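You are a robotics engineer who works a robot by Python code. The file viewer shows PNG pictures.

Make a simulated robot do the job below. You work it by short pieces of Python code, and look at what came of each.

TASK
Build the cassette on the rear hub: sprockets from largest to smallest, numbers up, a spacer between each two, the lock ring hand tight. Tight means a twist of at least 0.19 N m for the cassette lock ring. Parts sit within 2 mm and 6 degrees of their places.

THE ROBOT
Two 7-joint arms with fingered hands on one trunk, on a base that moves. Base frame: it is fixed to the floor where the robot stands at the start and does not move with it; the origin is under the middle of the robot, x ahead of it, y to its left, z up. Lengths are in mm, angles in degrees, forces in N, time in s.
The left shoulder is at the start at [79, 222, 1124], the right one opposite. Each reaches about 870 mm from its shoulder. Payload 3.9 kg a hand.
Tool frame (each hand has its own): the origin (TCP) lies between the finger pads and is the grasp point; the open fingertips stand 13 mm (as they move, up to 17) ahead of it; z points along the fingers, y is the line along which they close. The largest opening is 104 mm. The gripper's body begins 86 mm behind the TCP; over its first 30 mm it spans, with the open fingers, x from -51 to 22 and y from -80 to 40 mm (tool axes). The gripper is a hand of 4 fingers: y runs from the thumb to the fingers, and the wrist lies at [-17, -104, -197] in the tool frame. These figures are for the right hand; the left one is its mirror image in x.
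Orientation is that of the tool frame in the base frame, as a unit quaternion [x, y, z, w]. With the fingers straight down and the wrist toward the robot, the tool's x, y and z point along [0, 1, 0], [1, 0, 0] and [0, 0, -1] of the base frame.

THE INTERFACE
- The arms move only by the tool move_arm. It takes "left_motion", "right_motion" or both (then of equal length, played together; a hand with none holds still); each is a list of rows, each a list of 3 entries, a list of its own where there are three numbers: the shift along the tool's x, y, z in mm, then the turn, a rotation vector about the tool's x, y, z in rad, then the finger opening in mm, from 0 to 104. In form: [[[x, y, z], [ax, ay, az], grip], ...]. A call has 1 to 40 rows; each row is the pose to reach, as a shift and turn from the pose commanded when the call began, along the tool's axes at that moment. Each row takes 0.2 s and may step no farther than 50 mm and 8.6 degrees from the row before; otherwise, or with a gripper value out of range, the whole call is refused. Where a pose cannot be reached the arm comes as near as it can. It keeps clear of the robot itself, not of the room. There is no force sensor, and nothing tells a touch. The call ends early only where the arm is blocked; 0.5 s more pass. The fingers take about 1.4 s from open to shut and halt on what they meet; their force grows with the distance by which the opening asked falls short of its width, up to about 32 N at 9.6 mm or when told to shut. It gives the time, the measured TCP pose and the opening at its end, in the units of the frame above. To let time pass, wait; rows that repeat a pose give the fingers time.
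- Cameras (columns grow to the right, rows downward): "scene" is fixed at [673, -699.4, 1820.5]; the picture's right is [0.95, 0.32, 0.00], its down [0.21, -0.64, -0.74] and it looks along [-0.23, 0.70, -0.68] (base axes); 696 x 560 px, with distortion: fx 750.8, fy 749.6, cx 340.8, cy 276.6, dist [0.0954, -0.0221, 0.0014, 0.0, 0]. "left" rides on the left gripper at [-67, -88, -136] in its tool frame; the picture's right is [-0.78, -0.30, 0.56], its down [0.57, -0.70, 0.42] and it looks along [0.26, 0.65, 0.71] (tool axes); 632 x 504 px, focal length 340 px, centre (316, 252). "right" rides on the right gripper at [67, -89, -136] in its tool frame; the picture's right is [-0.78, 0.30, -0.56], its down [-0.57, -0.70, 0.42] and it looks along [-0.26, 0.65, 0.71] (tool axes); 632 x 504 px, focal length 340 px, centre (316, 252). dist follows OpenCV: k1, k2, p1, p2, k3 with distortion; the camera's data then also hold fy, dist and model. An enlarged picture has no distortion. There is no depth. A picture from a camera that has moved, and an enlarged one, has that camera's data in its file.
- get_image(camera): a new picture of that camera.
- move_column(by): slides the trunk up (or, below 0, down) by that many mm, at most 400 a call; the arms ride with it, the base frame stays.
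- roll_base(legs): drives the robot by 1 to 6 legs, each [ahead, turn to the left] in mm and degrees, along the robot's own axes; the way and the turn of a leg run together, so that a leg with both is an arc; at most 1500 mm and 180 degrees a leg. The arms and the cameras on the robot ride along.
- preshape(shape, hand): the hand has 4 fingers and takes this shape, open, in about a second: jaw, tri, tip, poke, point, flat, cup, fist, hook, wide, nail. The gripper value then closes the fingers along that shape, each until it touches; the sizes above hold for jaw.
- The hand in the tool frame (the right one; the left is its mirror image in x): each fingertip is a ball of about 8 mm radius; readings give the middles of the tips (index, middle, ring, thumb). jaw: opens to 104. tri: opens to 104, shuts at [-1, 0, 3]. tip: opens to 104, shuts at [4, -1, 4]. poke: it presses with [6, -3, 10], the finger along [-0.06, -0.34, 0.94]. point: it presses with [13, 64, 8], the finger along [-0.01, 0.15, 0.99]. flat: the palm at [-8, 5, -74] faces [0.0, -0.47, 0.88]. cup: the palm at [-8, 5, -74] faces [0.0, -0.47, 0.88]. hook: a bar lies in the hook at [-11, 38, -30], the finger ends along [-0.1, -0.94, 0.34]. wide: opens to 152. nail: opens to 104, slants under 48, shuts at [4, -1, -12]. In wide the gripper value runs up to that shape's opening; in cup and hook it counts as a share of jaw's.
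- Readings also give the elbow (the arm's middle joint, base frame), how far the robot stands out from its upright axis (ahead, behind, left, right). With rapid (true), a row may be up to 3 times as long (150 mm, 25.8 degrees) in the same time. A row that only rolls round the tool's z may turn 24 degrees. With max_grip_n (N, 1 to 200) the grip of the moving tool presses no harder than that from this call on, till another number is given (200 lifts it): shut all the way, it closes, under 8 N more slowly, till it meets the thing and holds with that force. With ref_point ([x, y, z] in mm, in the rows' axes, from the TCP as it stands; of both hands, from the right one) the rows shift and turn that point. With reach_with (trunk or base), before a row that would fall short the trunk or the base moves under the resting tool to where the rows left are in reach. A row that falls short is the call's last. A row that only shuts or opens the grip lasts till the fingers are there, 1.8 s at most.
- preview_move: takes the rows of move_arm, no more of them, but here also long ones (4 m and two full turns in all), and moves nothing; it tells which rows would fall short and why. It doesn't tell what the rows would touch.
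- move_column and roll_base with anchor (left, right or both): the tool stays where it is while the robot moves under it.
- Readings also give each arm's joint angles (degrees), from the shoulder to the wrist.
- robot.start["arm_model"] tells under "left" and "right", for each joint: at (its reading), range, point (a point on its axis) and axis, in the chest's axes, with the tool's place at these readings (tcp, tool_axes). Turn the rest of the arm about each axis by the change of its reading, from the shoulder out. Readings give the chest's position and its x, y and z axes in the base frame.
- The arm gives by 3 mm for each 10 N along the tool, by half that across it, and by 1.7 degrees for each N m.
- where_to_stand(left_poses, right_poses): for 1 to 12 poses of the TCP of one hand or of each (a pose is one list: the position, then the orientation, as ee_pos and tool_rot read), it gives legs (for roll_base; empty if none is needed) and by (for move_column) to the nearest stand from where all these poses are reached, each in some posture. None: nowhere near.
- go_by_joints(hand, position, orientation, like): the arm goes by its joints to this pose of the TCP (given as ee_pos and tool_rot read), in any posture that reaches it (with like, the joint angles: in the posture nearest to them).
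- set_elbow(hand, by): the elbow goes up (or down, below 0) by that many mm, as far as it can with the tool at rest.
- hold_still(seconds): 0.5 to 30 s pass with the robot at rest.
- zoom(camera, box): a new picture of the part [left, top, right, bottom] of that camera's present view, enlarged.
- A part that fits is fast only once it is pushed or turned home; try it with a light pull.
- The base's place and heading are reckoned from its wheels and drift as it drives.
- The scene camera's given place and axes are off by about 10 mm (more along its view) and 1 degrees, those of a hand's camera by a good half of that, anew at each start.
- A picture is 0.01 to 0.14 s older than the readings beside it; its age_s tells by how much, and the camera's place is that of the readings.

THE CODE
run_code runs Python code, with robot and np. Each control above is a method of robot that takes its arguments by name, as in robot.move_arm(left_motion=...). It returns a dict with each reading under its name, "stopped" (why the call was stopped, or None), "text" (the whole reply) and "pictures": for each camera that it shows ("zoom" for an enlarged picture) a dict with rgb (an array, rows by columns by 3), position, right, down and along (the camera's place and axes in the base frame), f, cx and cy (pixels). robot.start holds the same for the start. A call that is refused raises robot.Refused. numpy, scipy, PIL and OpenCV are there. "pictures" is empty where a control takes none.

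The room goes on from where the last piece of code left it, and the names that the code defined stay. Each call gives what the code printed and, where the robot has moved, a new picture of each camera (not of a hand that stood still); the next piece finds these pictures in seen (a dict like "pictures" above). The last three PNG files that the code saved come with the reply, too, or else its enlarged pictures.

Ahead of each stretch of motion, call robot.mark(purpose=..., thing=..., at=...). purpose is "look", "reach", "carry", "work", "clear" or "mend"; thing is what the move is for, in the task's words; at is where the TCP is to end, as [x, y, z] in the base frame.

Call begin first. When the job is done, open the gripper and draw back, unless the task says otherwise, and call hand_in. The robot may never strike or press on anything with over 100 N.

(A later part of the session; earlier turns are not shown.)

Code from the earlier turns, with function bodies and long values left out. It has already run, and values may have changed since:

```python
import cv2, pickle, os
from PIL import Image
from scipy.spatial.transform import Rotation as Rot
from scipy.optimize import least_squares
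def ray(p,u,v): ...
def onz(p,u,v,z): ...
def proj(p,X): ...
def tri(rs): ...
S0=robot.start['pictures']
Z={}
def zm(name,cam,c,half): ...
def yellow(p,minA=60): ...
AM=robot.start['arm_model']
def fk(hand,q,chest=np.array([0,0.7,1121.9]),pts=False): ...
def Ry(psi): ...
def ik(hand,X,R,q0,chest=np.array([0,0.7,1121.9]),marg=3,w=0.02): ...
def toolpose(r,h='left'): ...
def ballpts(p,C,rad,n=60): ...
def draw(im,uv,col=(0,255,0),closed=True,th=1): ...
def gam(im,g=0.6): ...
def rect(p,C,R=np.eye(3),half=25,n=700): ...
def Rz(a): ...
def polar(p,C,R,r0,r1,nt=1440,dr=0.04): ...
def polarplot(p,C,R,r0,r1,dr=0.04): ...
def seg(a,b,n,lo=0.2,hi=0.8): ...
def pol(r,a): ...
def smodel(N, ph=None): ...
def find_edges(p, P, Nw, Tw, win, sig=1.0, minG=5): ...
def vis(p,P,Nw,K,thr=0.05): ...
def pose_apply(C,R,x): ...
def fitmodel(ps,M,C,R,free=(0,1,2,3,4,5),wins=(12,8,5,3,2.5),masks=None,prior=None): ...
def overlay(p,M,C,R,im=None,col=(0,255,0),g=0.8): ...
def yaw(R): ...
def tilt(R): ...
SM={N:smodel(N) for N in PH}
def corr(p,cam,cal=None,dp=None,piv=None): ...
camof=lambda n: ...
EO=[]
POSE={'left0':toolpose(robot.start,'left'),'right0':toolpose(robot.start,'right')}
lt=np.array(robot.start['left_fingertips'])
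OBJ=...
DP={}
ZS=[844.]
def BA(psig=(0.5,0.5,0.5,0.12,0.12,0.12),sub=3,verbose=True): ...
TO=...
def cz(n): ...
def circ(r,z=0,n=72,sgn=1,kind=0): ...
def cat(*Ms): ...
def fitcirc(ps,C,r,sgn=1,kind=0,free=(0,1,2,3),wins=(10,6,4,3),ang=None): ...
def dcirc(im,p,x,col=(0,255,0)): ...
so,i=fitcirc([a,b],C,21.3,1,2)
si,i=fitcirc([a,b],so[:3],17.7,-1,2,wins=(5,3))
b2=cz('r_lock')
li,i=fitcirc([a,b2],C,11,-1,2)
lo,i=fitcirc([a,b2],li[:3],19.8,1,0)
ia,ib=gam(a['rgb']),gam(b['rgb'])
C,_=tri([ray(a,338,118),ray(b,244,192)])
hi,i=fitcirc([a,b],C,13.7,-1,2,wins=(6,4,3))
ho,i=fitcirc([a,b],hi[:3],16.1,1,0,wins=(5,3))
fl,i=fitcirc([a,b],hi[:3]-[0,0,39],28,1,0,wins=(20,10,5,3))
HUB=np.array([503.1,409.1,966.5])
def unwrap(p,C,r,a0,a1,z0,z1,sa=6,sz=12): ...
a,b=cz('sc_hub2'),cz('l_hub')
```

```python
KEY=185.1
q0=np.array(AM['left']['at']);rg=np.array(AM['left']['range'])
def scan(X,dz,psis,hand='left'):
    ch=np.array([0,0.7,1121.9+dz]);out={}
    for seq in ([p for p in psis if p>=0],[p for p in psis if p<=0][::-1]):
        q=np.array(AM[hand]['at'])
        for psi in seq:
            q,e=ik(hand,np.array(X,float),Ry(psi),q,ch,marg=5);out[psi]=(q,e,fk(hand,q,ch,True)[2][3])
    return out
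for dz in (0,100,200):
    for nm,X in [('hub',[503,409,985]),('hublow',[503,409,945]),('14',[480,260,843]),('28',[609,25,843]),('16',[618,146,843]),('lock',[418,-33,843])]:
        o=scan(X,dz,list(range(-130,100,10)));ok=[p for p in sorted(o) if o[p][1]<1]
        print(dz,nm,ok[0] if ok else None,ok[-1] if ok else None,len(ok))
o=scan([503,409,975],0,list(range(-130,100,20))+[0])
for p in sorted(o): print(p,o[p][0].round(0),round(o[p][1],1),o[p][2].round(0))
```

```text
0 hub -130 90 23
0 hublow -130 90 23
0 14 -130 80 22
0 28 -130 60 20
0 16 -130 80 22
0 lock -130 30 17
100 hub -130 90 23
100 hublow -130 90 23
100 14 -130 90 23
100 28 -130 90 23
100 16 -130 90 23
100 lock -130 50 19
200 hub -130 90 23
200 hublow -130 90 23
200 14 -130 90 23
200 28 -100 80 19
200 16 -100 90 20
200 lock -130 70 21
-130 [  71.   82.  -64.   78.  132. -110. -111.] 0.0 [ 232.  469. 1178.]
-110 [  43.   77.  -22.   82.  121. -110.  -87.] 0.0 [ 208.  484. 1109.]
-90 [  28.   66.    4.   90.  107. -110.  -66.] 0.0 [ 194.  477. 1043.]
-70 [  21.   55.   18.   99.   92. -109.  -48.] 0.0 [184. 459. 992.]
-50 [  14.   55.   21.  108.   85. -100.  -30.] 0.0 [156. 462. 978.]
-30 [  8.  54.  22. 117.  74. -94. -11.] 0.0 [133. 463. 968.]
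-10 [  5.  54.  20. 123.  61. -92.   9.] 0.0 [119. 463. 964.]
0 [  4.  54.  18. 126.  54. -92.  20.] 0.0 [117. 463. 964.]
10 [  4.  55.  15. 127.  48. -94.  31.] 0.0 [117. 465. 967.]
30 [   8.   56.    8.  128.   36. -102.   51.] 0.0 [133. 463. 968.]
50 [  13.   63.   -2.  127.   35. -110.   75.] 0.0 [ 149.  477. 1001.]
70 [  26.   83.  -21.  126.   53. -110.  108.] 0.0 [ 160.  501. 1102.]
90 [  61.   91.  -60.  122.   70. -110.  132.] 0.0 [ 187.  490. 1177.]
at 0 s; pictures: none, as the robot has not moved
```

```python
def Rof(s): return Rot.from_rotvec(np.radians([s[4],s[5],0])).as_matrix()@Ry(s[3])
CMD={h:np.r_[robot.start[h+'_ee_pos'],0,0,0,104.] for h in('left','right')}
LAST=robot.start
def W(X,psi,g,t=(0,0),v=180,b=40): return dict(s=np.r_[X,psi,t,g].astype(float),v=v,b=b)
def plan(s0,wps,acc=350.,vrot=39.):
    S=[np.array(s0,float)]+[w['s'] for w in wps];V=[w['v'] for w in wps]
    def d(a,b,v): return max(np.linalg.norm(b[:3]-a[:3]),np.linalg.norm(b[3:6]-a[3:6])*v/vrot,abs(b[6]-a[6])*v/70.,1e-6)
    L=[d(S[i],S[i+1],V[i]) for i in range(len(V))];P=[];VV=[];cur=S[0]
    def line(a,b,v):
        for t in np.linspace(0,1,80,endpoint=False): P.append(a+(b-a)*t);VV.append(v)
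    for i in range(len(V)):
        if i==len(V)-1: line(cur,S[-1],V[i]);break
        r=wps[i]['b'];f1=min(r/L[i],0.5 if i else 0.8);f2=min(r/L[i+1],0.5 if i<len(V)-2 else 0.8)
        a=S[i+1]+(S[i]-S[i+1])*f1;c=S[i+1]+(S[i+2]-S[i+1])*f2
        line(cur,a,V[i])
        for t in np.linspace(0,1,60,endpoint=False): P.append((1-t)**2*a+2*t*(1-t)*S[i+1]+t*t*c);VV.append(V[i]+(V[i+1]-V[i])*t)
        cur=c
    P=np.array(P+[S[-1]]);VV=np.array(VV+[VV[-1]],float)
    ds=np.array([d(P[i],P[i+1],VV[i]) for i in range(len(P)-1)]);v=VV.copy();v[0]=v[-1]=3
    for i in range(len(ds)): v[i+1]=min(v[i+1],np.sqrt(v[i]**2+2*acc*ds[i]))
    for i in range(len(ds)-1,-1,-1): v[i]=min(v[i],np.sqrt(v[i+1]**2+2*acc*ds[i]))
    T=np.r_[0,np.cumsum(2*ds/(v[1:]+v[:-1]))];n=max(1,int(np.ceil(T[-1]/0.2)))
    ts=np.arange(1,n+1)*T[-1]/n
    return np.array([np.interp(ts,T,P[:,k]) for k in range(7)]).T
def rows(s0,SS):
    Rs=Rof(s0)
    return [[(Rs.T@(s[:3]-s0[:3])).round(3).tolist(),Rot.from_matrix(Rs.T@Rof(s)).as_rotvec().round(6).tolist(),round(float(s[6]),2)] for s in SS]
def state(r,h='left'):
    X,R=toolpose(r,h);psi=np.degrees(np.arctan2(R[1,1],R[0,1]));t=np.degrees(Rot.from_matrix(R@Ry(psi).T).as_rotvec())
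    return np.r_[X,psi,t[:2],r[h+'_grip_width']]
def show(r):
    print('t',r['time_s'],'stopped',r['stopped'],'| state',state(r),'err',state(r)-CMD['left'],'chest',r['chest position'][2])
    print('  tips',r['left_fingertips'],'q',r['left_joint angles'],'elbow',r['left_elbow'])
def run(SS,SR=None,**kw):
    global LAST
    for i in range(0,len(SS),40):
        a=SS[i:i+40];args=dict(left_motion=rows(CMD['left'],a))
        if SR is not None: args['right_motion']=rows(CMD['right'],SR[i:i+40])
        r=robot.move_arm(**args,**kw);LAST=r
        if r['stopped']: print('STOPPED',r['text']);return r
        CMD['left']=np.array(a[-1])
        if SR is not None: CMD['right']=np.array(SR[i:i+40][-1])
    show(r);return r
def go(wps,**kw): return run(plan(CMD['left'],wps),**kw)
def prev(states):
    r=robot.preview_move(left_motion=rows(CMD['left'],[np.r_[s,0,0,100] for s in states]));print(r['text'])
prev([[540,80,920,16],[609,25,840,16],[520,200,1000,-20],[503,409,985,-33],[503,409,940,-33]])
prev([[480,260,900,40],[480,260,840,50],[480,300,990,-20],[503,409,990,-109],[503,409,965,-109]])
prev([[540,200,900,-25],[618,146,840,-30],[500,300,990,20],[503,409,990,51],[503,409,960,51]])
```

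```text
every row is in reach
left fingertips at the last pose, as now bent (base frame): [[546.0, 367.0, 936.0], [560.0, 385.0, 935.0], [573.0, 405.0, 939.0], [453.0, 441.0, 938.0]]
every row is in reach
left fingertips at the last pose, as now bent (base frame): [[473.0, 357.0, 961.0], [494.0, 348.0, 960.0], [517.0, 341.0, 964.0], [523.0, 465.0, 963.0]]
every row is in reach
left fingertips at the last pose, as now bent (base frame): [[550.0, 447.0, 956.0], [532.0, 462.0, 955.0], [514.0, 477.0, 959.0], [465.0, 362.0, 958.0]]
at 0 s; pictures: scene
```

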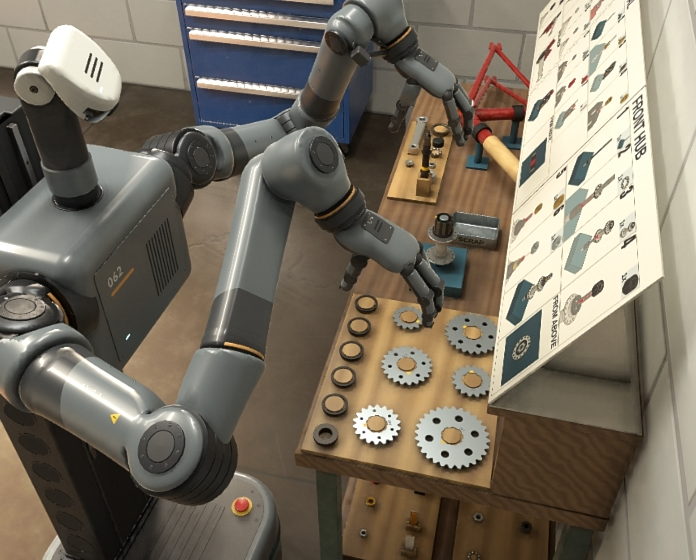

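```python
robot.mark(purpose='reach',thing='28T sprocket',at=[609.4,25,866])
r=robot.preshape(shape='wide',hand='left');show(r);TIPS={round(r['left_grip_width'],1):r['left_fingertips']}
CMD['left'][6]=152
SS=plan(CMD['left'],[W([500,190,975],10,142,b=120,v=200),W([570,45,895],15.9,134,b=50,v=160),W([609.4,25,866],15.9,134,v=90)])
SR=plan(CMD['right'],[W([400,-280,1142],0,104,v=200)])
SR=np.vstack([SR,np.repeat(SR[-1:],len(SS)-len(SR),0)])
print(len(SS));print(SS[::2,:4].round(0))
r=run(SS,SR);TIPS[round(r['left_grip_width'],1)]=r['left_fingertips']
```

```text
t 0.9 stopped None | state [ 461.3   401.4  1146.5     0.      0.     -0.16  150.6 ] err [ 0.    0.    0.    0.    0.   -0.16 46.6 ] chest 1121.9
  tips [[-14.8, 81.2, -12.9], [11.1, 82.3, -11.8], [37.4, 79.0, -12.6], [-0.2, -83.5, -13.9]] q [25.9, 64.7, 26.7, 123.3, 72.0, -115.0, 27.2] elbow [186.2, 480.9, 1045.5]
18
[[ 462.  396. 1142.    0.]
 [ 470.  356. 1110.    2.]
 [ 480.  298. 1062.    5.]
 [ 492.  240. 1016.    8.]
 [ 508.  184.  977.   10.]
 [ 528.  132.  943.   12.]
 [ 552.   83.  916.   14.]
 [ 578.   46.  890.   16.]
 [ 604.   28.  870.   16.]]
t 5.2 stopped None | state [609.8   25.6  865.4   16.1   -0.09   0.07 119.7 ] err [  0.4    0.6   -0.6    0.2   -0.09   0.07 -14.3 ] chest 1122.7
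  tips [[-14.1, 73.5, -6.6], [10.8, 75.3, -6.1], [36.9, 75.3, -9.2], [-0.3, -71.9, -4.6]] q [56.9, 32.9, -62.2, 101.4, 28.4, -93.2, 86.7] elbow [334.2, 315.3, 1009.5]
at 5 s; pictures: scene, right, left
```

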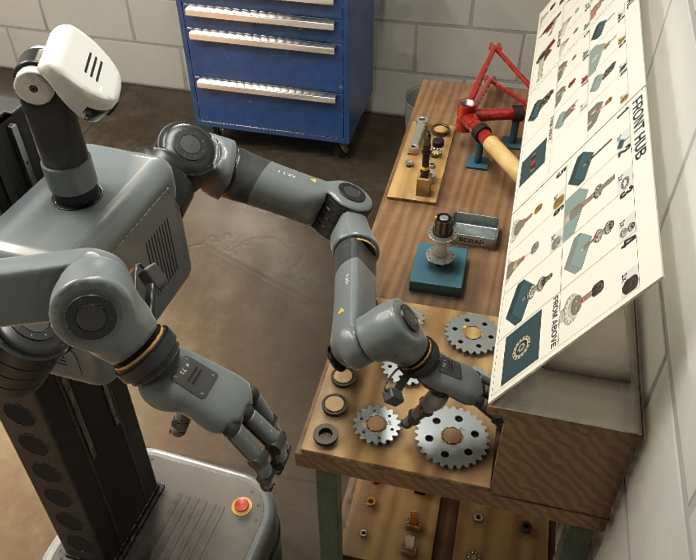

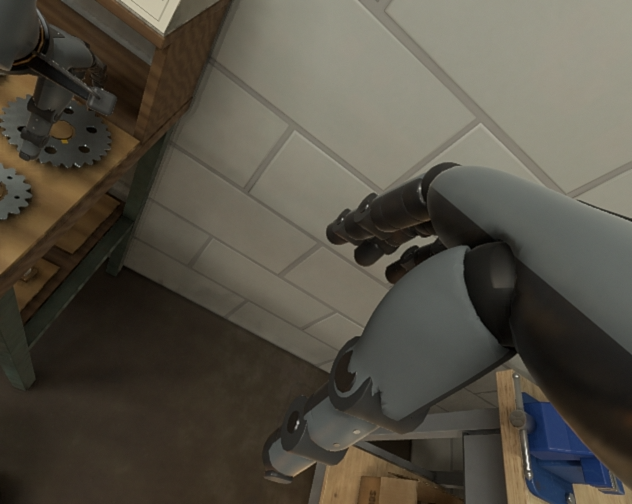

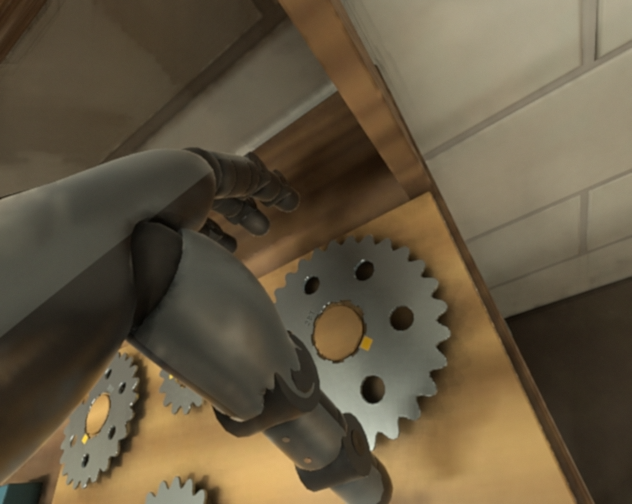

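```python
def zat(cam,X,halfmm,full=None):
    # enlarged picture around a world point
    p=(full or FULL[cam]);pc=corr(p,cam);c=proj(pc,X)[0];h=halfmm*p['f']/((X-pc['position'])@pc['along'])
    return zm('_t',cam,c,max(h,42 if cam!='scene' else 40))
FULL=dict(S0);FULL.update(seen)
def objpose(N): return np.r_[OBJ[N][:2],OBJ[N][2]+ZS[0]],Rz(OBJ[N][3])
def addobs(p,cam,key,name,M,C,R,free=(0,1,2,5),wins=(14,8,5,3,2.5),mask=None):
    C,R,i=fitmodel([corr(p,cam)],M,C,R,free=free,wins=wins,masks=[mask])
    _,Q,m,nn=i['D'][0];e=((proj(corr(p,cam),C+Q@R.T)-m)*nn).sum(1);k=abs(e)<1.5
    if name is not None: EO.append((p,cam,key,name,Q[k],m[k],nn[k]))
    print(name,cam,C,round(yaw(R),2),tilt(R),i['inl'],i['n'],i['med']);return C,R
POSE['l1']=toolpose(LAST)
p=zat('left',objpose(28)[0],62);Z['l1_28']=p
C,R=addobs(p,'left','l1',28,SM[28],*objpose(28))
Image.fromarray(overlay(corr(p,'left'),SM[28],C,R)).save('a.png')
X,Rt=toolpose(LAST)
for nm,cam,pt,h,f in [('l1_tips','left',X+Rt@[5,75,-10],25,'b'),('sc1','scene',X+[0,0,10],85,'c')]:
    p=zat(cam,pt,h);Z[nm]=p;im=gam(p['rgb'])
    for t in LAST['left_fingertips']: draw(im,ballpts(corr(p,cam),X+Rt@np.array(t),8))
    Image.fromarray(im).save(f+'.png')
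```

```text
28 left [609.04  27.43 842.04] 234.4 [0. 0.] 156 159 0.22
at 5 s; pictures: a.png, b.png, c.png
```

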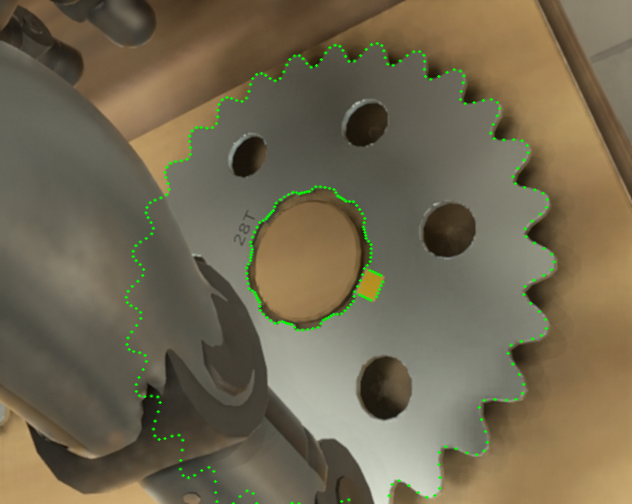

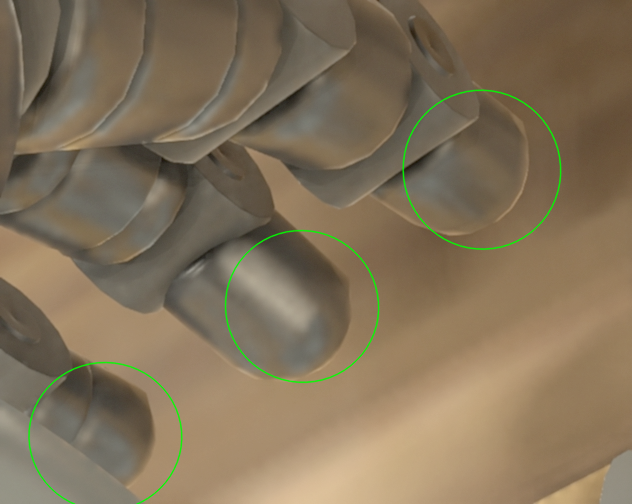

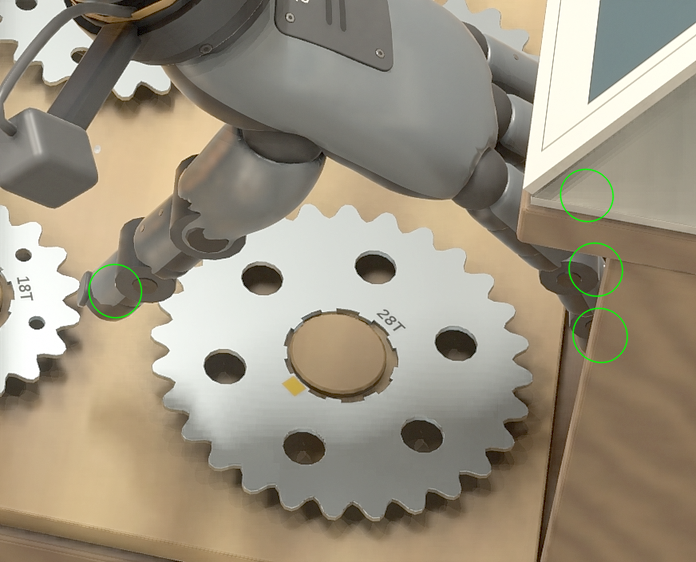

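```python
def profile(p,X,Rt,x,yc,zc,half,n=700):
    C=X+Rt@[x,yc,zc];R=np.c_[Rt[:,1],-Rt[:,2],Rt[:,0]]
    im=gam(rect(p,C,R,half,n),0.7);s=n/(2*half)
    for y in range(int(np.ceil((yc-half)/10))*10,int(yc+half)+1,10):
        for z in range(int(np.ceil((zc-half)/10))*10,int(zc+half)+1,10):
            cv2.circle(im,(int((y-yc+half)*s),int((z-zc+half)*s)),1,(255,0,0),-1)
        cv2.putText(im,str(y),(int((y-yc+half)*s)-10,12),0,0.4,(255,0,0))
    for z in range(int(np.ceil((zc-half)/10))*10,int(zc+half)+1,10): cv2.putText(im,str(z),(0,int((z-zc+half)*s)+4),0,0.4,(255,0,0))
    return im,lambda t:(int((t[1]-yc+half)*s),int((t[2]-zc+half)*s)),s
T=np.array(LAST['left_fingertips'])
p=zat('scene',X+Rt@[0,-60,-20],45);Z['sc1_th']=p
im,f,s=profile(corr(p,'scene'),X,Rt,0,-55,-25,40);cv2.circle(im,f(T[3]),int(8*s),(0,255,0));Image.fromarray(im).save('a.png')
p=zat('right',X+Rt@[0,0,-20],80);Z['r1']=p
Image.fromarray(gam(p['rgb'])).save('b.png')
X0,Rt0=POSE['left0'];im,f,s=profile(cz('sc_ltips'),X0,Rt0,-5,0,-40,85,900)
for t in (lt[0],lt[3]): cv2.circle(im,f(t),int(8*s),(0,255,0))
Image.fromarray(im).save('c.png')
```

```text
at 5 s; pictures: a.png, b.png, c.png
```

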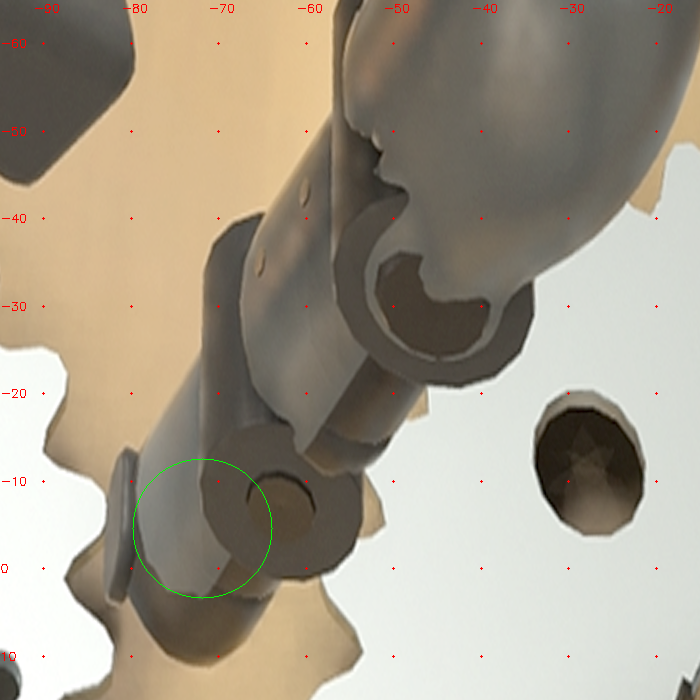

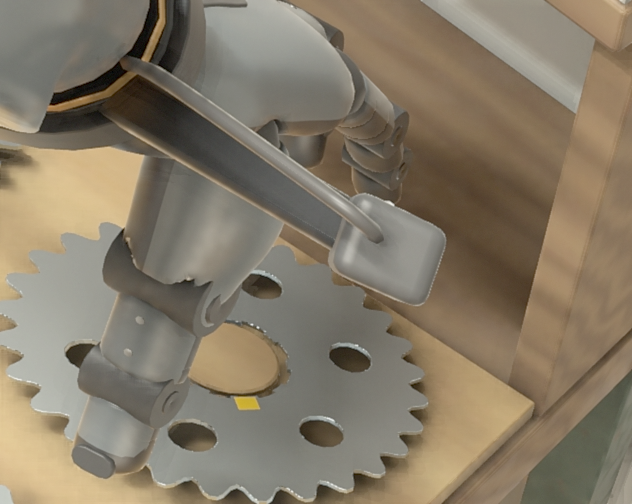

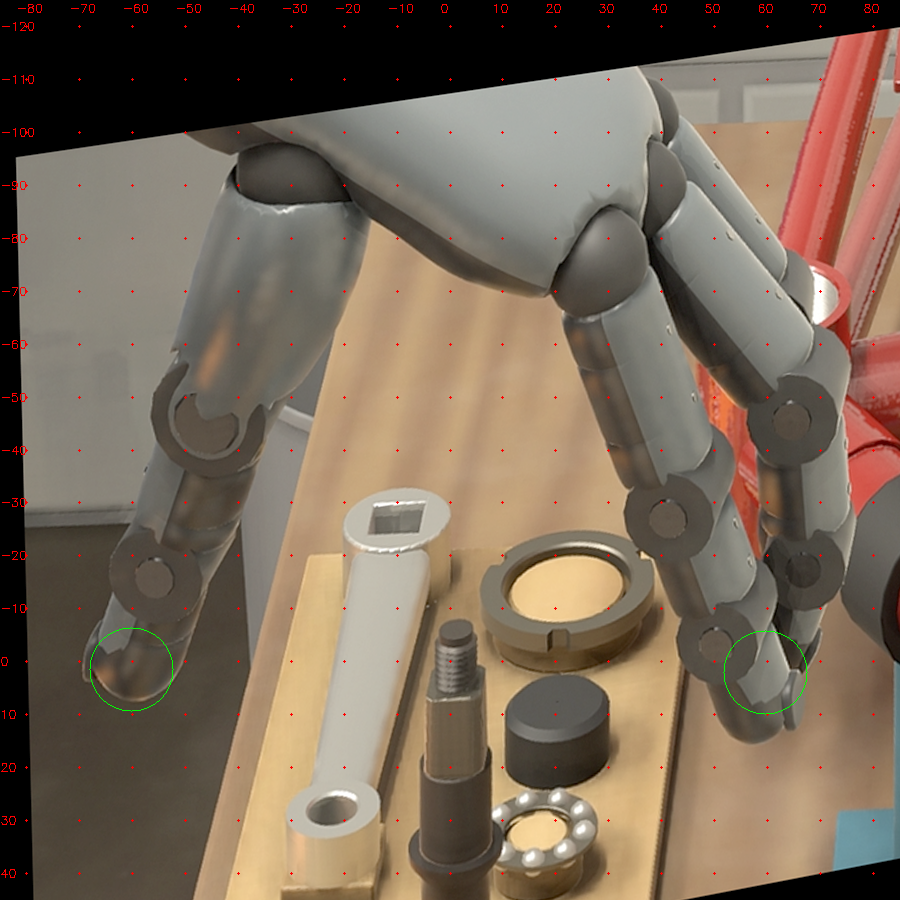

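```python
TO+=[(Z['l1_tips'],'left','l1','l1',T[0],(461,167),12),(Z['l1_tips'],'left','l1','l1',T[1],(283,311),12),(Z['l1_tips'],'left','l1','l1',T[2],(89,425),14)]
FULL['left']=seen['left']
for N in (24,):
    p=zat('left',objpose(N)[0],55);C,R=addobs(p,'left','l1',N,SM[N],*objpose(N))
Image.fromarray(overlay(corr(p,'left'),SM[N],C,R)).save('a.png')
POSE['r1']=toolpose(LAST,'right')
C,R=addobs(Z['r1'],'right','r1',28,SM[28],*objpose(28),mask=lambda P,m:(m[:,0]>200)&(m[:,1]>310))
BA()
im=gam(Z['sc1_th']['rgb']);draw(im,ballpts(corr(Z['sc1_th'],'scene'),X+Rt@T[3],8));Image.fromarray(im).save('b.png')
```

```text
24 left [598.74 258.98 842.34] 149.3 [0. 0.] 123 133 0.26
28 right [610.13  24.39 838.93] 234.65 [0. 0.] 81 84 0.19
scene [  1.06  -3.92 -10.52   0.28  -0.28   0.6 ] sd [1.7  1.09 0.89 0.04 0.08 0.07]
left [-0.75  2.08  4.09 -0.06  0.14  0.05] sd [0.6  0.64 0.88 0.11 0.1  0.11]
right [-1.64 -1.33  1.83 -0.02 -0.33 -0.15] sd [0.86 0.75 0.9  0.11 0.11 0.11]
left0 [-0.46  0.67  0.65  0.05  0.03 -0.03]
right0 [ 0.17 -0.06  0.08 -0.06  0.04  0.02]
l1 [ 0.44 -0.75 -0.81 -0.05 -0.04  0.01]
r1 [-0.15  0.14  0.05  0.06 -0.02 -0.  ]
28 [608.95  25.22  -0.02 234.54] sd [0.71 0.64 0.07 0.1 ]
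24 [598.26 256.76   0.02 149.46] sd [0.72 0.65 0.08 0.1 ]
21 [504.44 146.81   0.   294.55] sd [0.68 0.67 0.08 0.1 ]
18 [489.7   10.74  -0.06 204.53] sd [0.71 0.67 0.08 0.11]
16 [617.93 146.75   0.04 104.42] sd [0.69 0.64 0.08 0.11]
14 [479.05 259.79   0.01 344.52] sd [0.72 0.69 0.08 0.12]
axle [501.86 408.98 968.49]
corner [ 656.29  -46.36 1028.04]
zs 841.0075210550796 0.7270715618024053
[0.34, 0.54, 0.3, 0.26, 0.43, 0.32, 0.37, 0.32, 0.38, 0.48, 0.5, 0.37, 0.49, 0.54, 0.55]
[ 0.35 -0.35  1.42 -0.22  0.05  0.86 -0.7   0.08 -1.66  0.07 -0.27 -0.35 -0.25  0.36  0.76  0.2   0.7  -0.49  0.48  0.67 -0.25  0.13 -0.19 -0.11 -0.08  0.05
  0.   -0.08]
at 5 s; pictures: a.png, b.png
```

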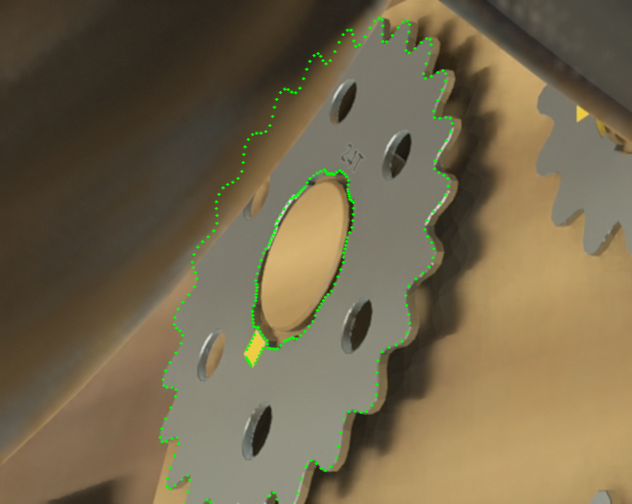

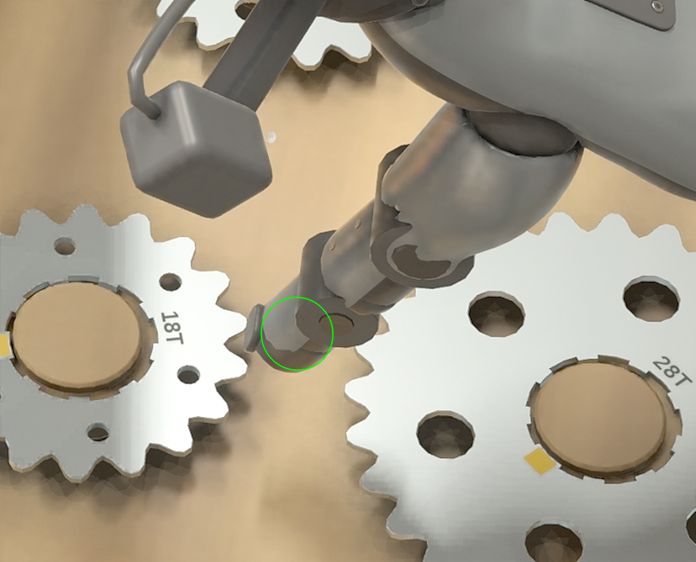

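```python
robot.mark(purpose='reach',thing='28T sprocket',at=[607.8,25.4,839.3])
SS=plan(CMD['left'],[W([607.8,25.4,839.3],15.9,134,v=70)])
s=SS[-1].copy();s[6]=102;SS=np.vstack([SS,s,s])
r=run(SS,max_grip_n=12)
FULL.update(r['pictures'])
```

```text
t 7.6 stopped None | state [608.3   24.9  842.4   16.1   -0.07  -0.66 105.5 ] err [ 0.5  -0.5   3.1   0.2  -0.07 -0.66  3.5 ] chest 1123.6
  tips [[-10.7, 51.6, 4.4], [10.7, 55.1, 4.8], [34.0, 48.3, 0.5], [0.1, -61.2, -0.6]] q [54.9, 32.6, -63.9, 100.5, 25.6, -90.8, 87.8] elbow [327.2, 314.8, 1002.1]
at 8 s; pictures: scene, left
```

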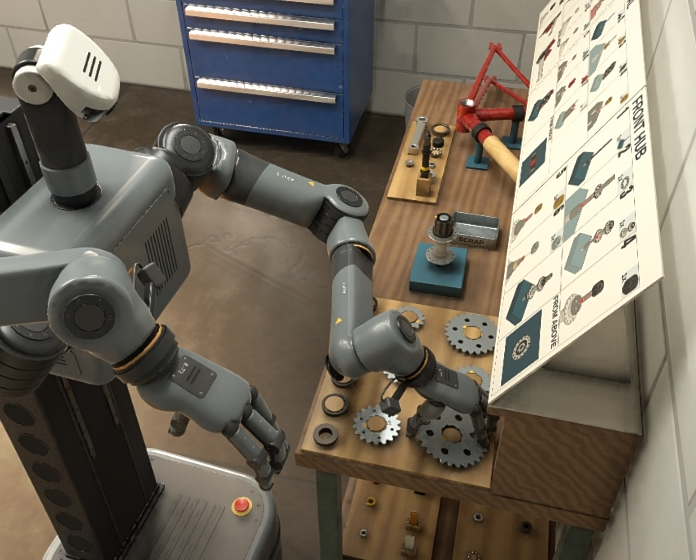

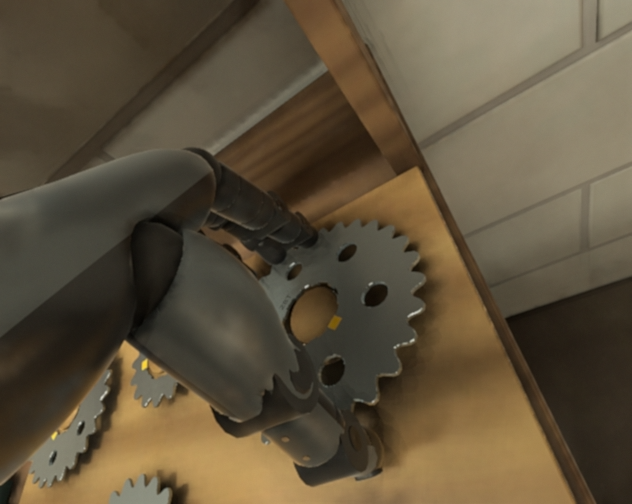

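```python
X,Rt=toolpose(LAST);T=np.array(LAST['left_fingertips'])
for cam,h,f in [('left',65,'a'),('scene',70,'b'),('right',75,'c')]:
    p=zat(cam,objpose(28)[0],h);Z['t'+cam]=p;im=gam(p['rgb'])
    for t in T: draw(im,ballpts(corr(p,cam),X+Rt@t,8))
    Image.fromarray(im).save(f+'.png')
```

```text
at 8 s; pictures: a.png, b.png, c.png
```

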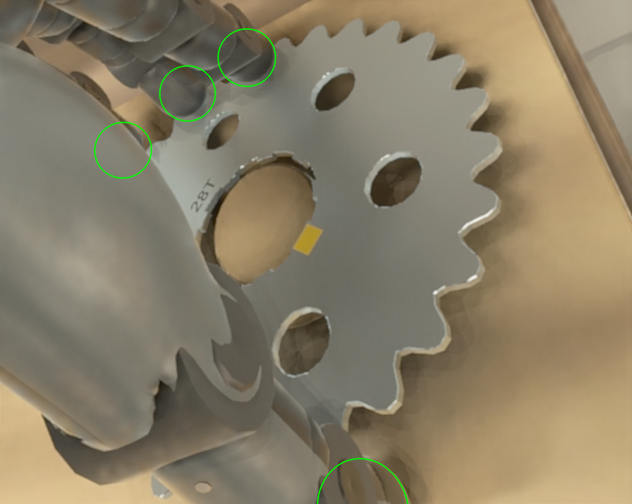

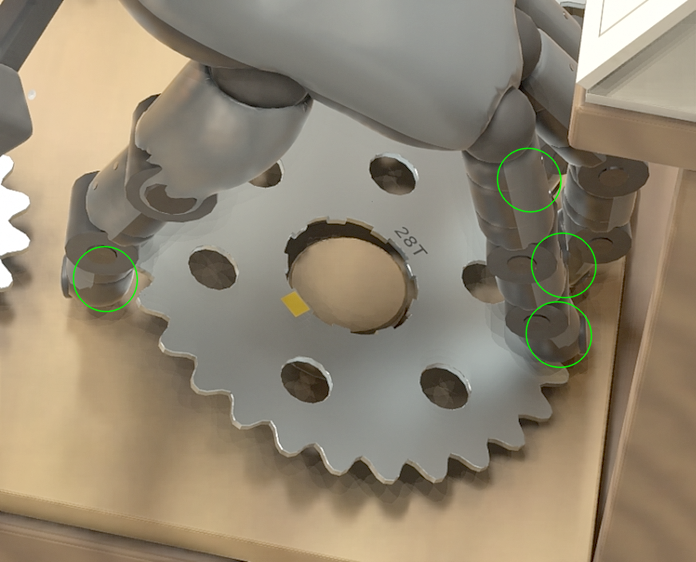

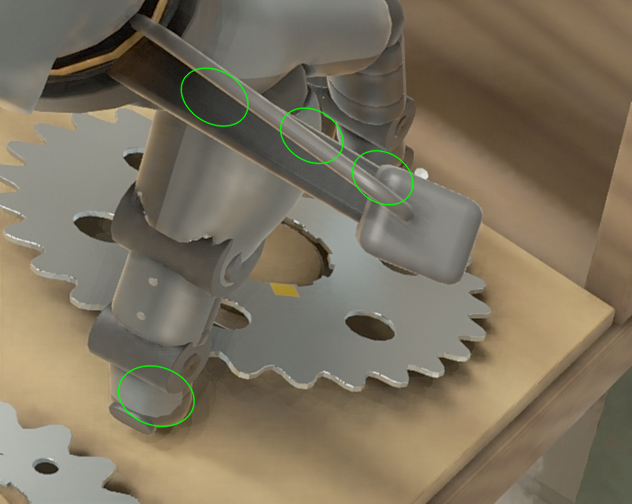

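```python
C0,R0_=objpose(28);ax=np.array([-np.sin(np.radians(16)),np.cos(np.radians(16)),0])
best=None
for tl in (10,12,14):
  for dz in (3,5):
    for dx in (-3,-1):
        Rg=Rot.from_rotvec(ax*np.radians(tl)).as_matrix()@R0_
        C,R,i=fitmodel([corr(Z['tscene'],'scene')],SM[28],C0+[dx,0,dz],Rg,free=(0,1,3,4,5),wins=(14,10,6,4,3))
        if best is None or i['inl']>best[2]['inl']: best=(C,R,i)
C,R,i=best;print(C,yaw(R),tilt(R),i['inl'],i['n'])
Cl,Rl,i=fitmodel([corr(Z['tleft'],'left')],SM[28],C,R,wins=(14,10,6,4,3,2.5));print(Cl,yaw(Rl),tilt(Rl),i['inl'],i['n'],i['med'])
Image.fromarray(overlay(corr(Z['tleft'],'left'),SM[28],Cl,Rl)).save('a.png');Image.fromarray(overlay(corr(Z['tscene'],'scene'),SM[28],C,R)).save('b.png')
for t in T:
    q=Rl.T@(X+Rt@t-Cl);print(q,np.hypot(*q[:2]),np.degrees(np.arctan2(q[1],q[0])))
P=Cl+SM[28][0]@Rl.T;print('lowest top-face point',P[:,2].min(),'highest',P[:,2].max())
```

```text
[608.16  26.55 843.99] 234.21705764533425 [12.47  4.97] 118 137
[609.53  25.11 845.88] 234.48616046782172 [12.86  2.87] 122 138 0.27
[-33.71  39.35   4.63] 51.81141460461795 130.5857996126116
[-49.58  24.57   4.69] 55.33155092708806 153.6415099235661
[-57.84   1.44   6.81] 57.85892399259353 178.5750321508863
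[ 47.44 -36.67 -17.78] 59.958007991560294 -37.70104190204811
lowest top-face point 832.383175072451 highest 859.384820007403
at 8 s; pictures: a.png, b.png
```

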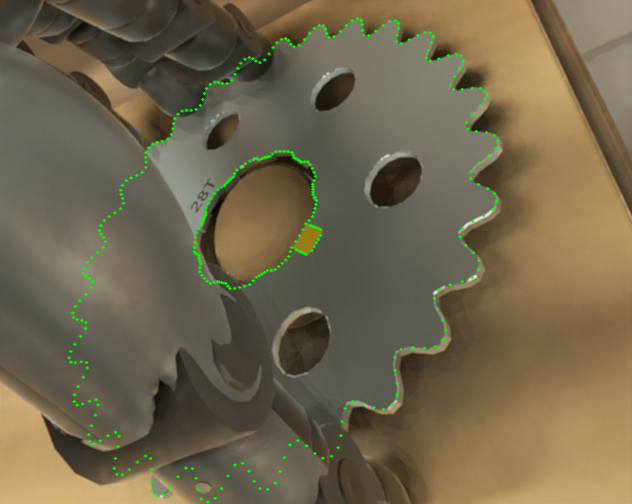

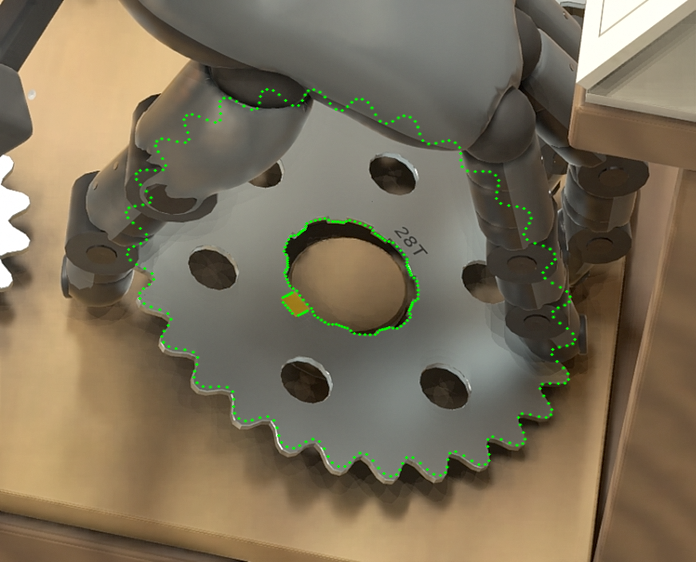

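```python
robot.mark(purpose='mend',thing='28T sprocket',at=[607.8,25.4,839.3])
s=CMD['left'].copy();SS=[]
for g in (110,118,126,134,134): s=s.copy();s[6]=g;SS.append(s)
r=run(np.array(SS));FULL.update(r['pictures'])
def look(X0,h,cams=('left','scene'),tips=True,g=0.7):
    X,Rt=toolpose(LAST);out={}
    for cam,f in zip(cams,'abc'):
        p=zat(cam,np.array(X0,float),h);out[cam]=p;im=gam(p['rgb'],g)
        if tips:
            for t in LAST['left_fingertips']: draw(im,ballpts(corr(p,cam),X+Rt@np.array(t),8))
        Image.fromarray(im).save(f+'.png')
    return out
L=look(objpose(28)[0],75,('left','scene','right'))
for cam in('left','scene'): addobs(L[cam],cam,None,None,SM[28],*objpose(28),free=range(6) if cam=='left' else (0,1,3,4,5))
```

```text
t 9.5 stopped None | state [609.4   26.6  838.8   16.1   -0.07  -0.09 134.3 ] err [ 1.6   1.2  -0.5   0.2  -0.07 -0.09  0.3 ] chest 1124.1
  tips [[-14.1, 73.3, -7.5], [10.9, 75.9, -6.7], [35.8, 75.0, -8.6], [0.0, -75.3, -5.5]] q [54.8, 32.5, -63.9, 100.2, 25.9, -90.7, 87.6] elbow [328.0, 316.5, 996.7]
None left [607.67  24.43 841.6 ] 233.51 [0.05 0.02] 137 140 0.19
None scene [607.37  25.24 840.99] 233.58 [-0.12  0.52] 130 139 0.17
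at 10 s; pictures: scene, left, a.png, b.png, c.png
```

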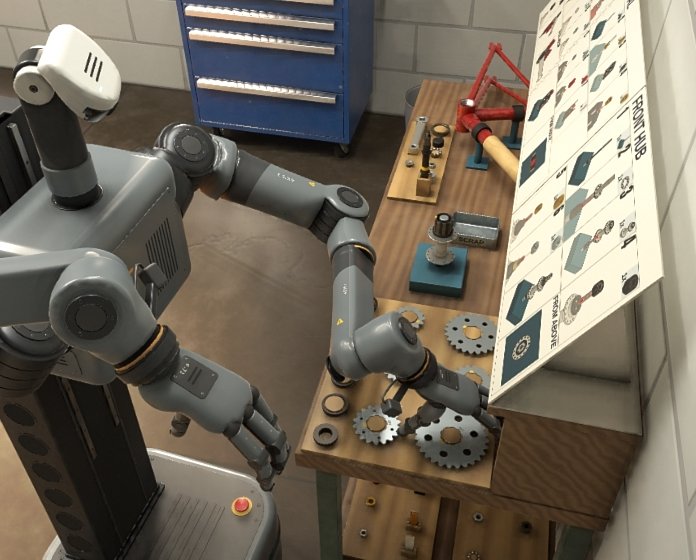

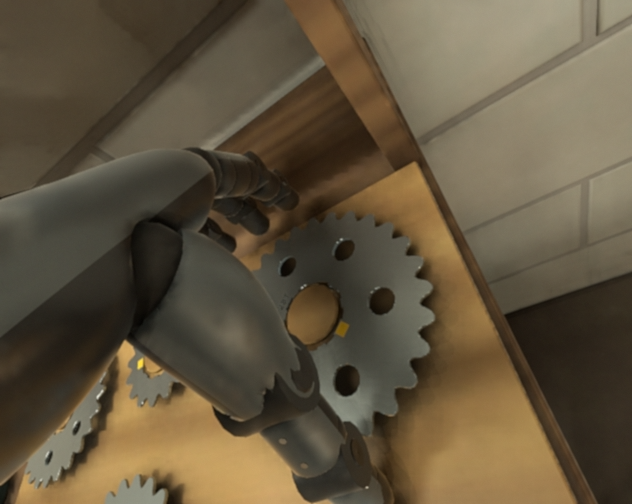

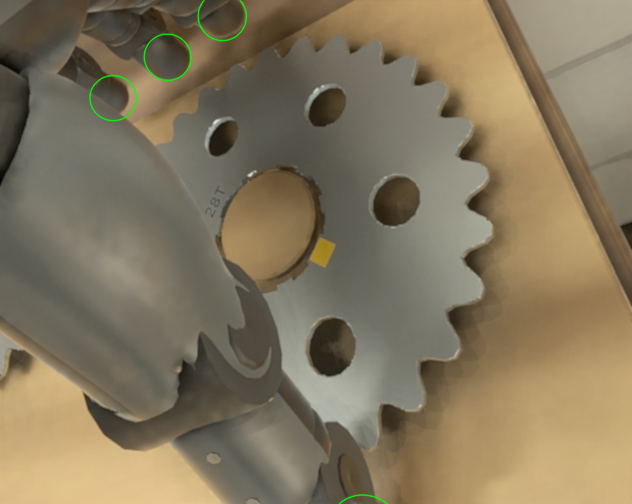

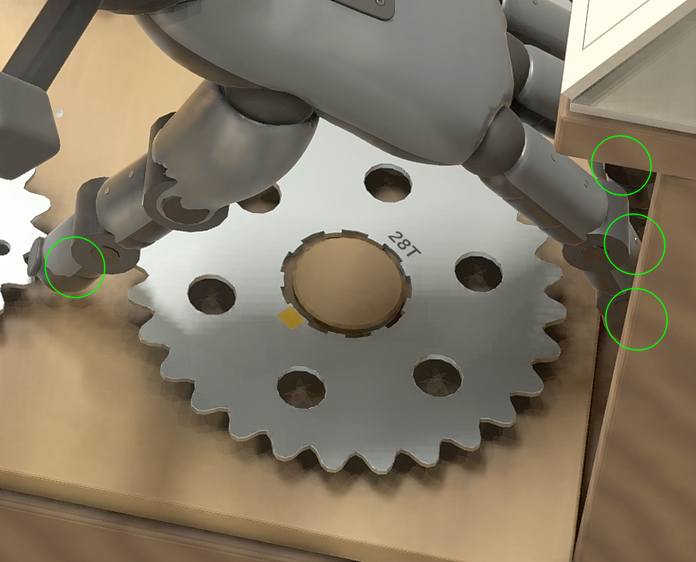

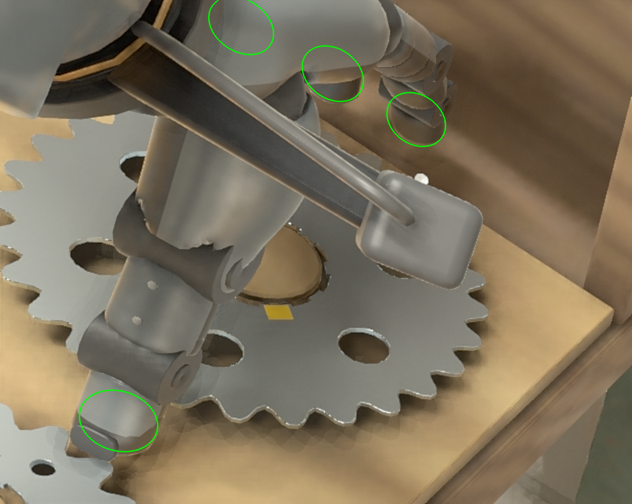

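```python
print([onz(corr(L['scene'],'scene'),*uv,831) for uv in [(600,320),(581,520)]])
def rel(d=(0,0,0),psi=0,g=None,n=1,hold=0,t=(0,0)):
    s0=CMD['left'].copy();out=[]
    for k in range(1,n+1):
        s=s0.copy();f=k/n;s[:3]+=np.array(d)*f;s[3]+=psi*f;s[4:6]+=np.array(t)*f
        if g is not None: s[6]=g
        out.append(s)
    return np.array(out+[out[-1]]*hold)
robot.mark(purpose='mend',thing='28T sprocket',at=[607.3,24.7,835])
r=run(rel((-1.2,-1.2,-3.8),psi=-1.0,g=124,n=2));FULL.update(r['pictures'])
L=look(objpose(28)[0],75,('left','scene','right'))
C,R=addobs(L['left'],'left',None,None,SM[28],*objpose(28),free=range(6))
X,Rt=toolpose(LAST)
for t in LAST['left_fingertips']:
    q=R.T@(X+Rt@t-C);print(q,np.hypot(*q[:2]),np.degrees(np.arctan2(q[1],q[0]))/(360/28))
```

```text
[array([674.7 ,  41.58, 831.  ]), array([680.56, -21.94, 831.  ])]
t 10.4 stopped None | state [608.3   23.6  834.7   15.11  -0.07  -0.09 125.6 ] err [ 1.7  -0.6  -0.8   0.21 -0.07 -0.09  1.6 ] chest 1124.1
  tips [[-13.5, 68.7, -2.9], [11.4, 69.8, -2.0], [36.4, 69.0, -5.6], [1.4, -71.6, -4.1]] q [54.6, 32.5, -64.3, 100.1, 25.7, -89.9, 87.1] elbow [327.3, 313.4, 999.2]
None left [608.64  25.77 842.89] 232.78 [ 2.96 -0.13] 90 110 0.68
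[-44.33  53.82  -1.59] 69.72721592914493 10.07030710357224
[-60.44  34.82  -2.86] 69.75103572615896 11.670520377197139
[-74.97  14.39   0.26] 76.33675490550668 13.155078244822345
[ 57.61 -43.54  -7.74] 72.20834048786716 -2.8839863839942916
at 10 s; pictures: scene, left, a.png, b.png, c.png
```

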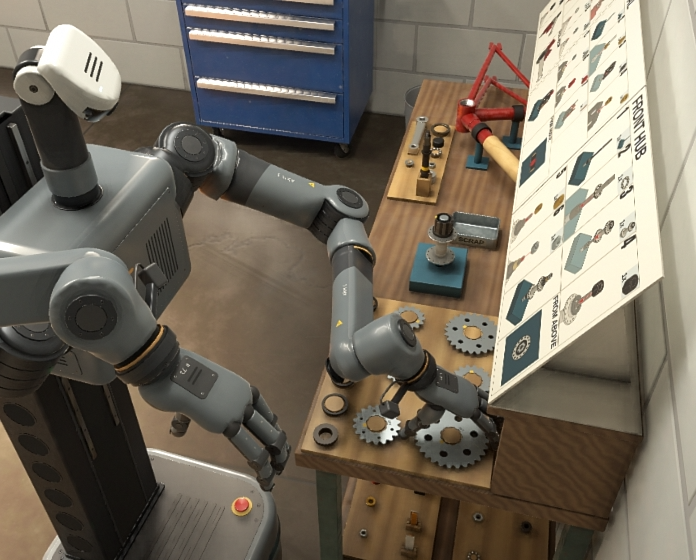

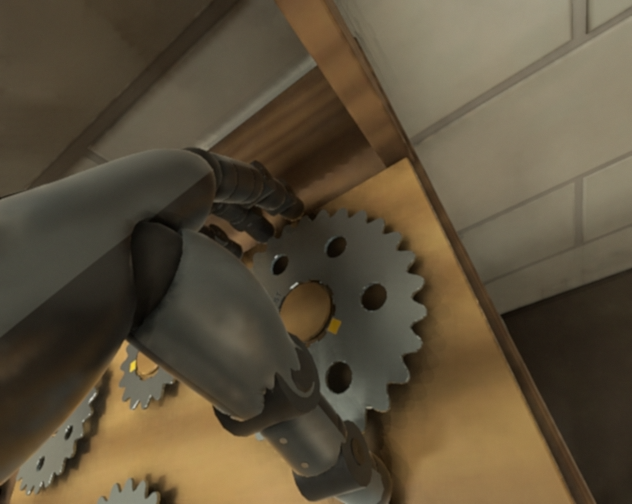

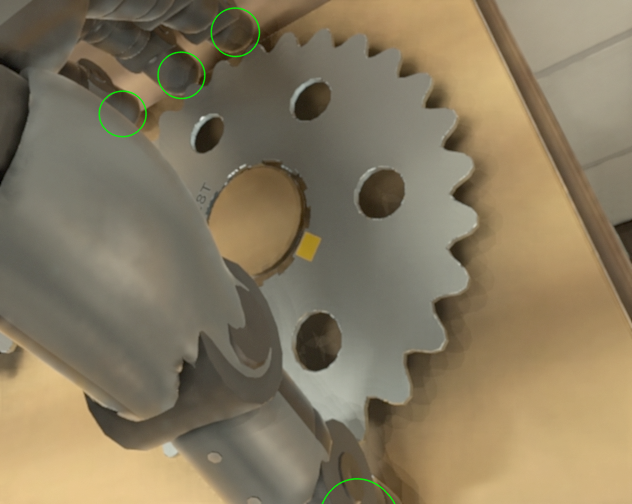

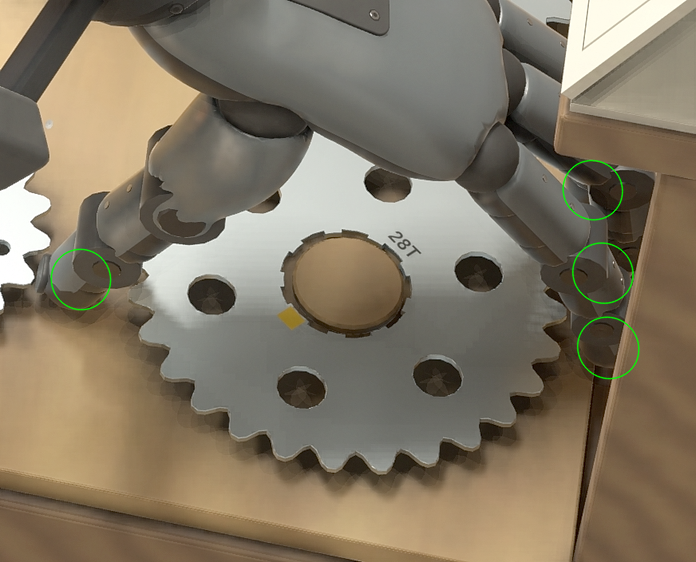

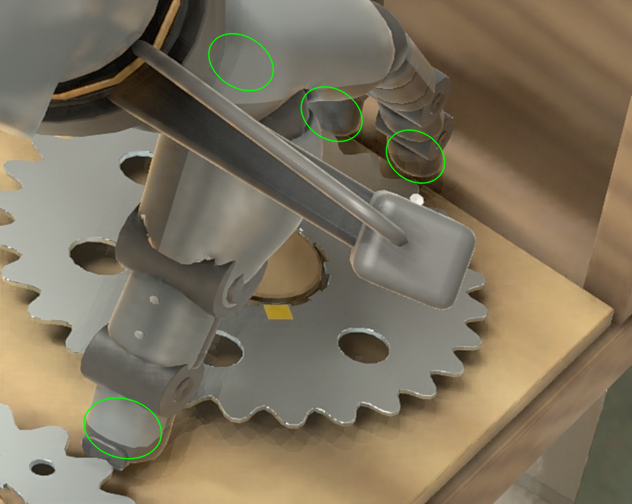

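```python
robot.mark(purpose='reach',thing='28T sprocket',at=[606.6,24.2,838])
SS=np.vstack([rel((-0.4,0,1.4),g=118),rel((-0.6,0,2.4),g=112),rel((-0.6,0,2.6),g=106,hold=2)])
r=run(SS,max_grip_n=6);FULL.update(r['pictures'])
def multifit(ps,M,C,R,free=range(6),span=2.0,rots=(0,),tl=(0,),wins=(10,6,4,3,2.5),masks=None,prior=None):
    best=None
    for d in [(0,0,0),(1,0,0),(-1,0,0),(0,1,0),(0,-1,0),(0,0,1),(0,0,-1)]:
      for a in rots:
        c,r_,i=fitmodel(ps,M,C+span*np.array(d),R@Rz(a),free=[k for k in free if k in(0,1,2,5)],wins=(16,10),masks=masks,prior=prior)
        c,r_,i=fitmodel(ps,M,c,r_,free=free,wins=wins,masks=masks,prior=prior)
        if best is None or i['inl']>best[2]['inl']: best=(c,r_,i)
    return best
L=look(objpose(28)[0],75,('left','scene','right'))
C,R,i=multifit([corr(L['left'],'left')],SM[28],np.array([607.5,24.6,841.3]),Rz(233.5));print(C,yaw(R),tilt(R),i['inl'],i['n'],i['med'])
X,Rt=toolpose(LAST)
for t in LAST['left_fingertips']:
    q=R.T@(X+Rt@t-C);print(q,np.hypot(*q[:2]),np.degrees(np.arctan2(q[1],q[0]))/(360/28))
```

```text
t 12.0 stopped None | state [606.4   23.7  839.2   15.11  -0.07  -0.09 112.3 ] err [ 0.4  -0.5   1.1   0.21 -0.07 -0.09  6.3 ] chest 1124.1
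  tips [[-13.3, 64.2, -0.4], [10.3, 64.7, 0.8], [34.7, 61.2, 0.4], [0.2, -62.3, 0.6]] q [54.7, 32.6, -64.0, 100.5, 25.8, -90.2, 87.1] elbow [330.0, 316.5, 998.8]
[607.01  24.46 841.23] 233.548863200927 [-0.03 -0.12] 132 146 0.24
[-41.04  50.28  -1.58] 64.9064317737966 10.050523184920088
[-56.1   32.11  -2.86] 64.64077364207954 11.683259172063895
[-68.53  10.82  -2.55] 69.37640248835248 13.30200222140965
[ 49.66 -38.92  -2.64] 63.09527126961942 -2.9625170443720483
at 12 s; pictures: scene, left, a.png, b.png, c.png
```

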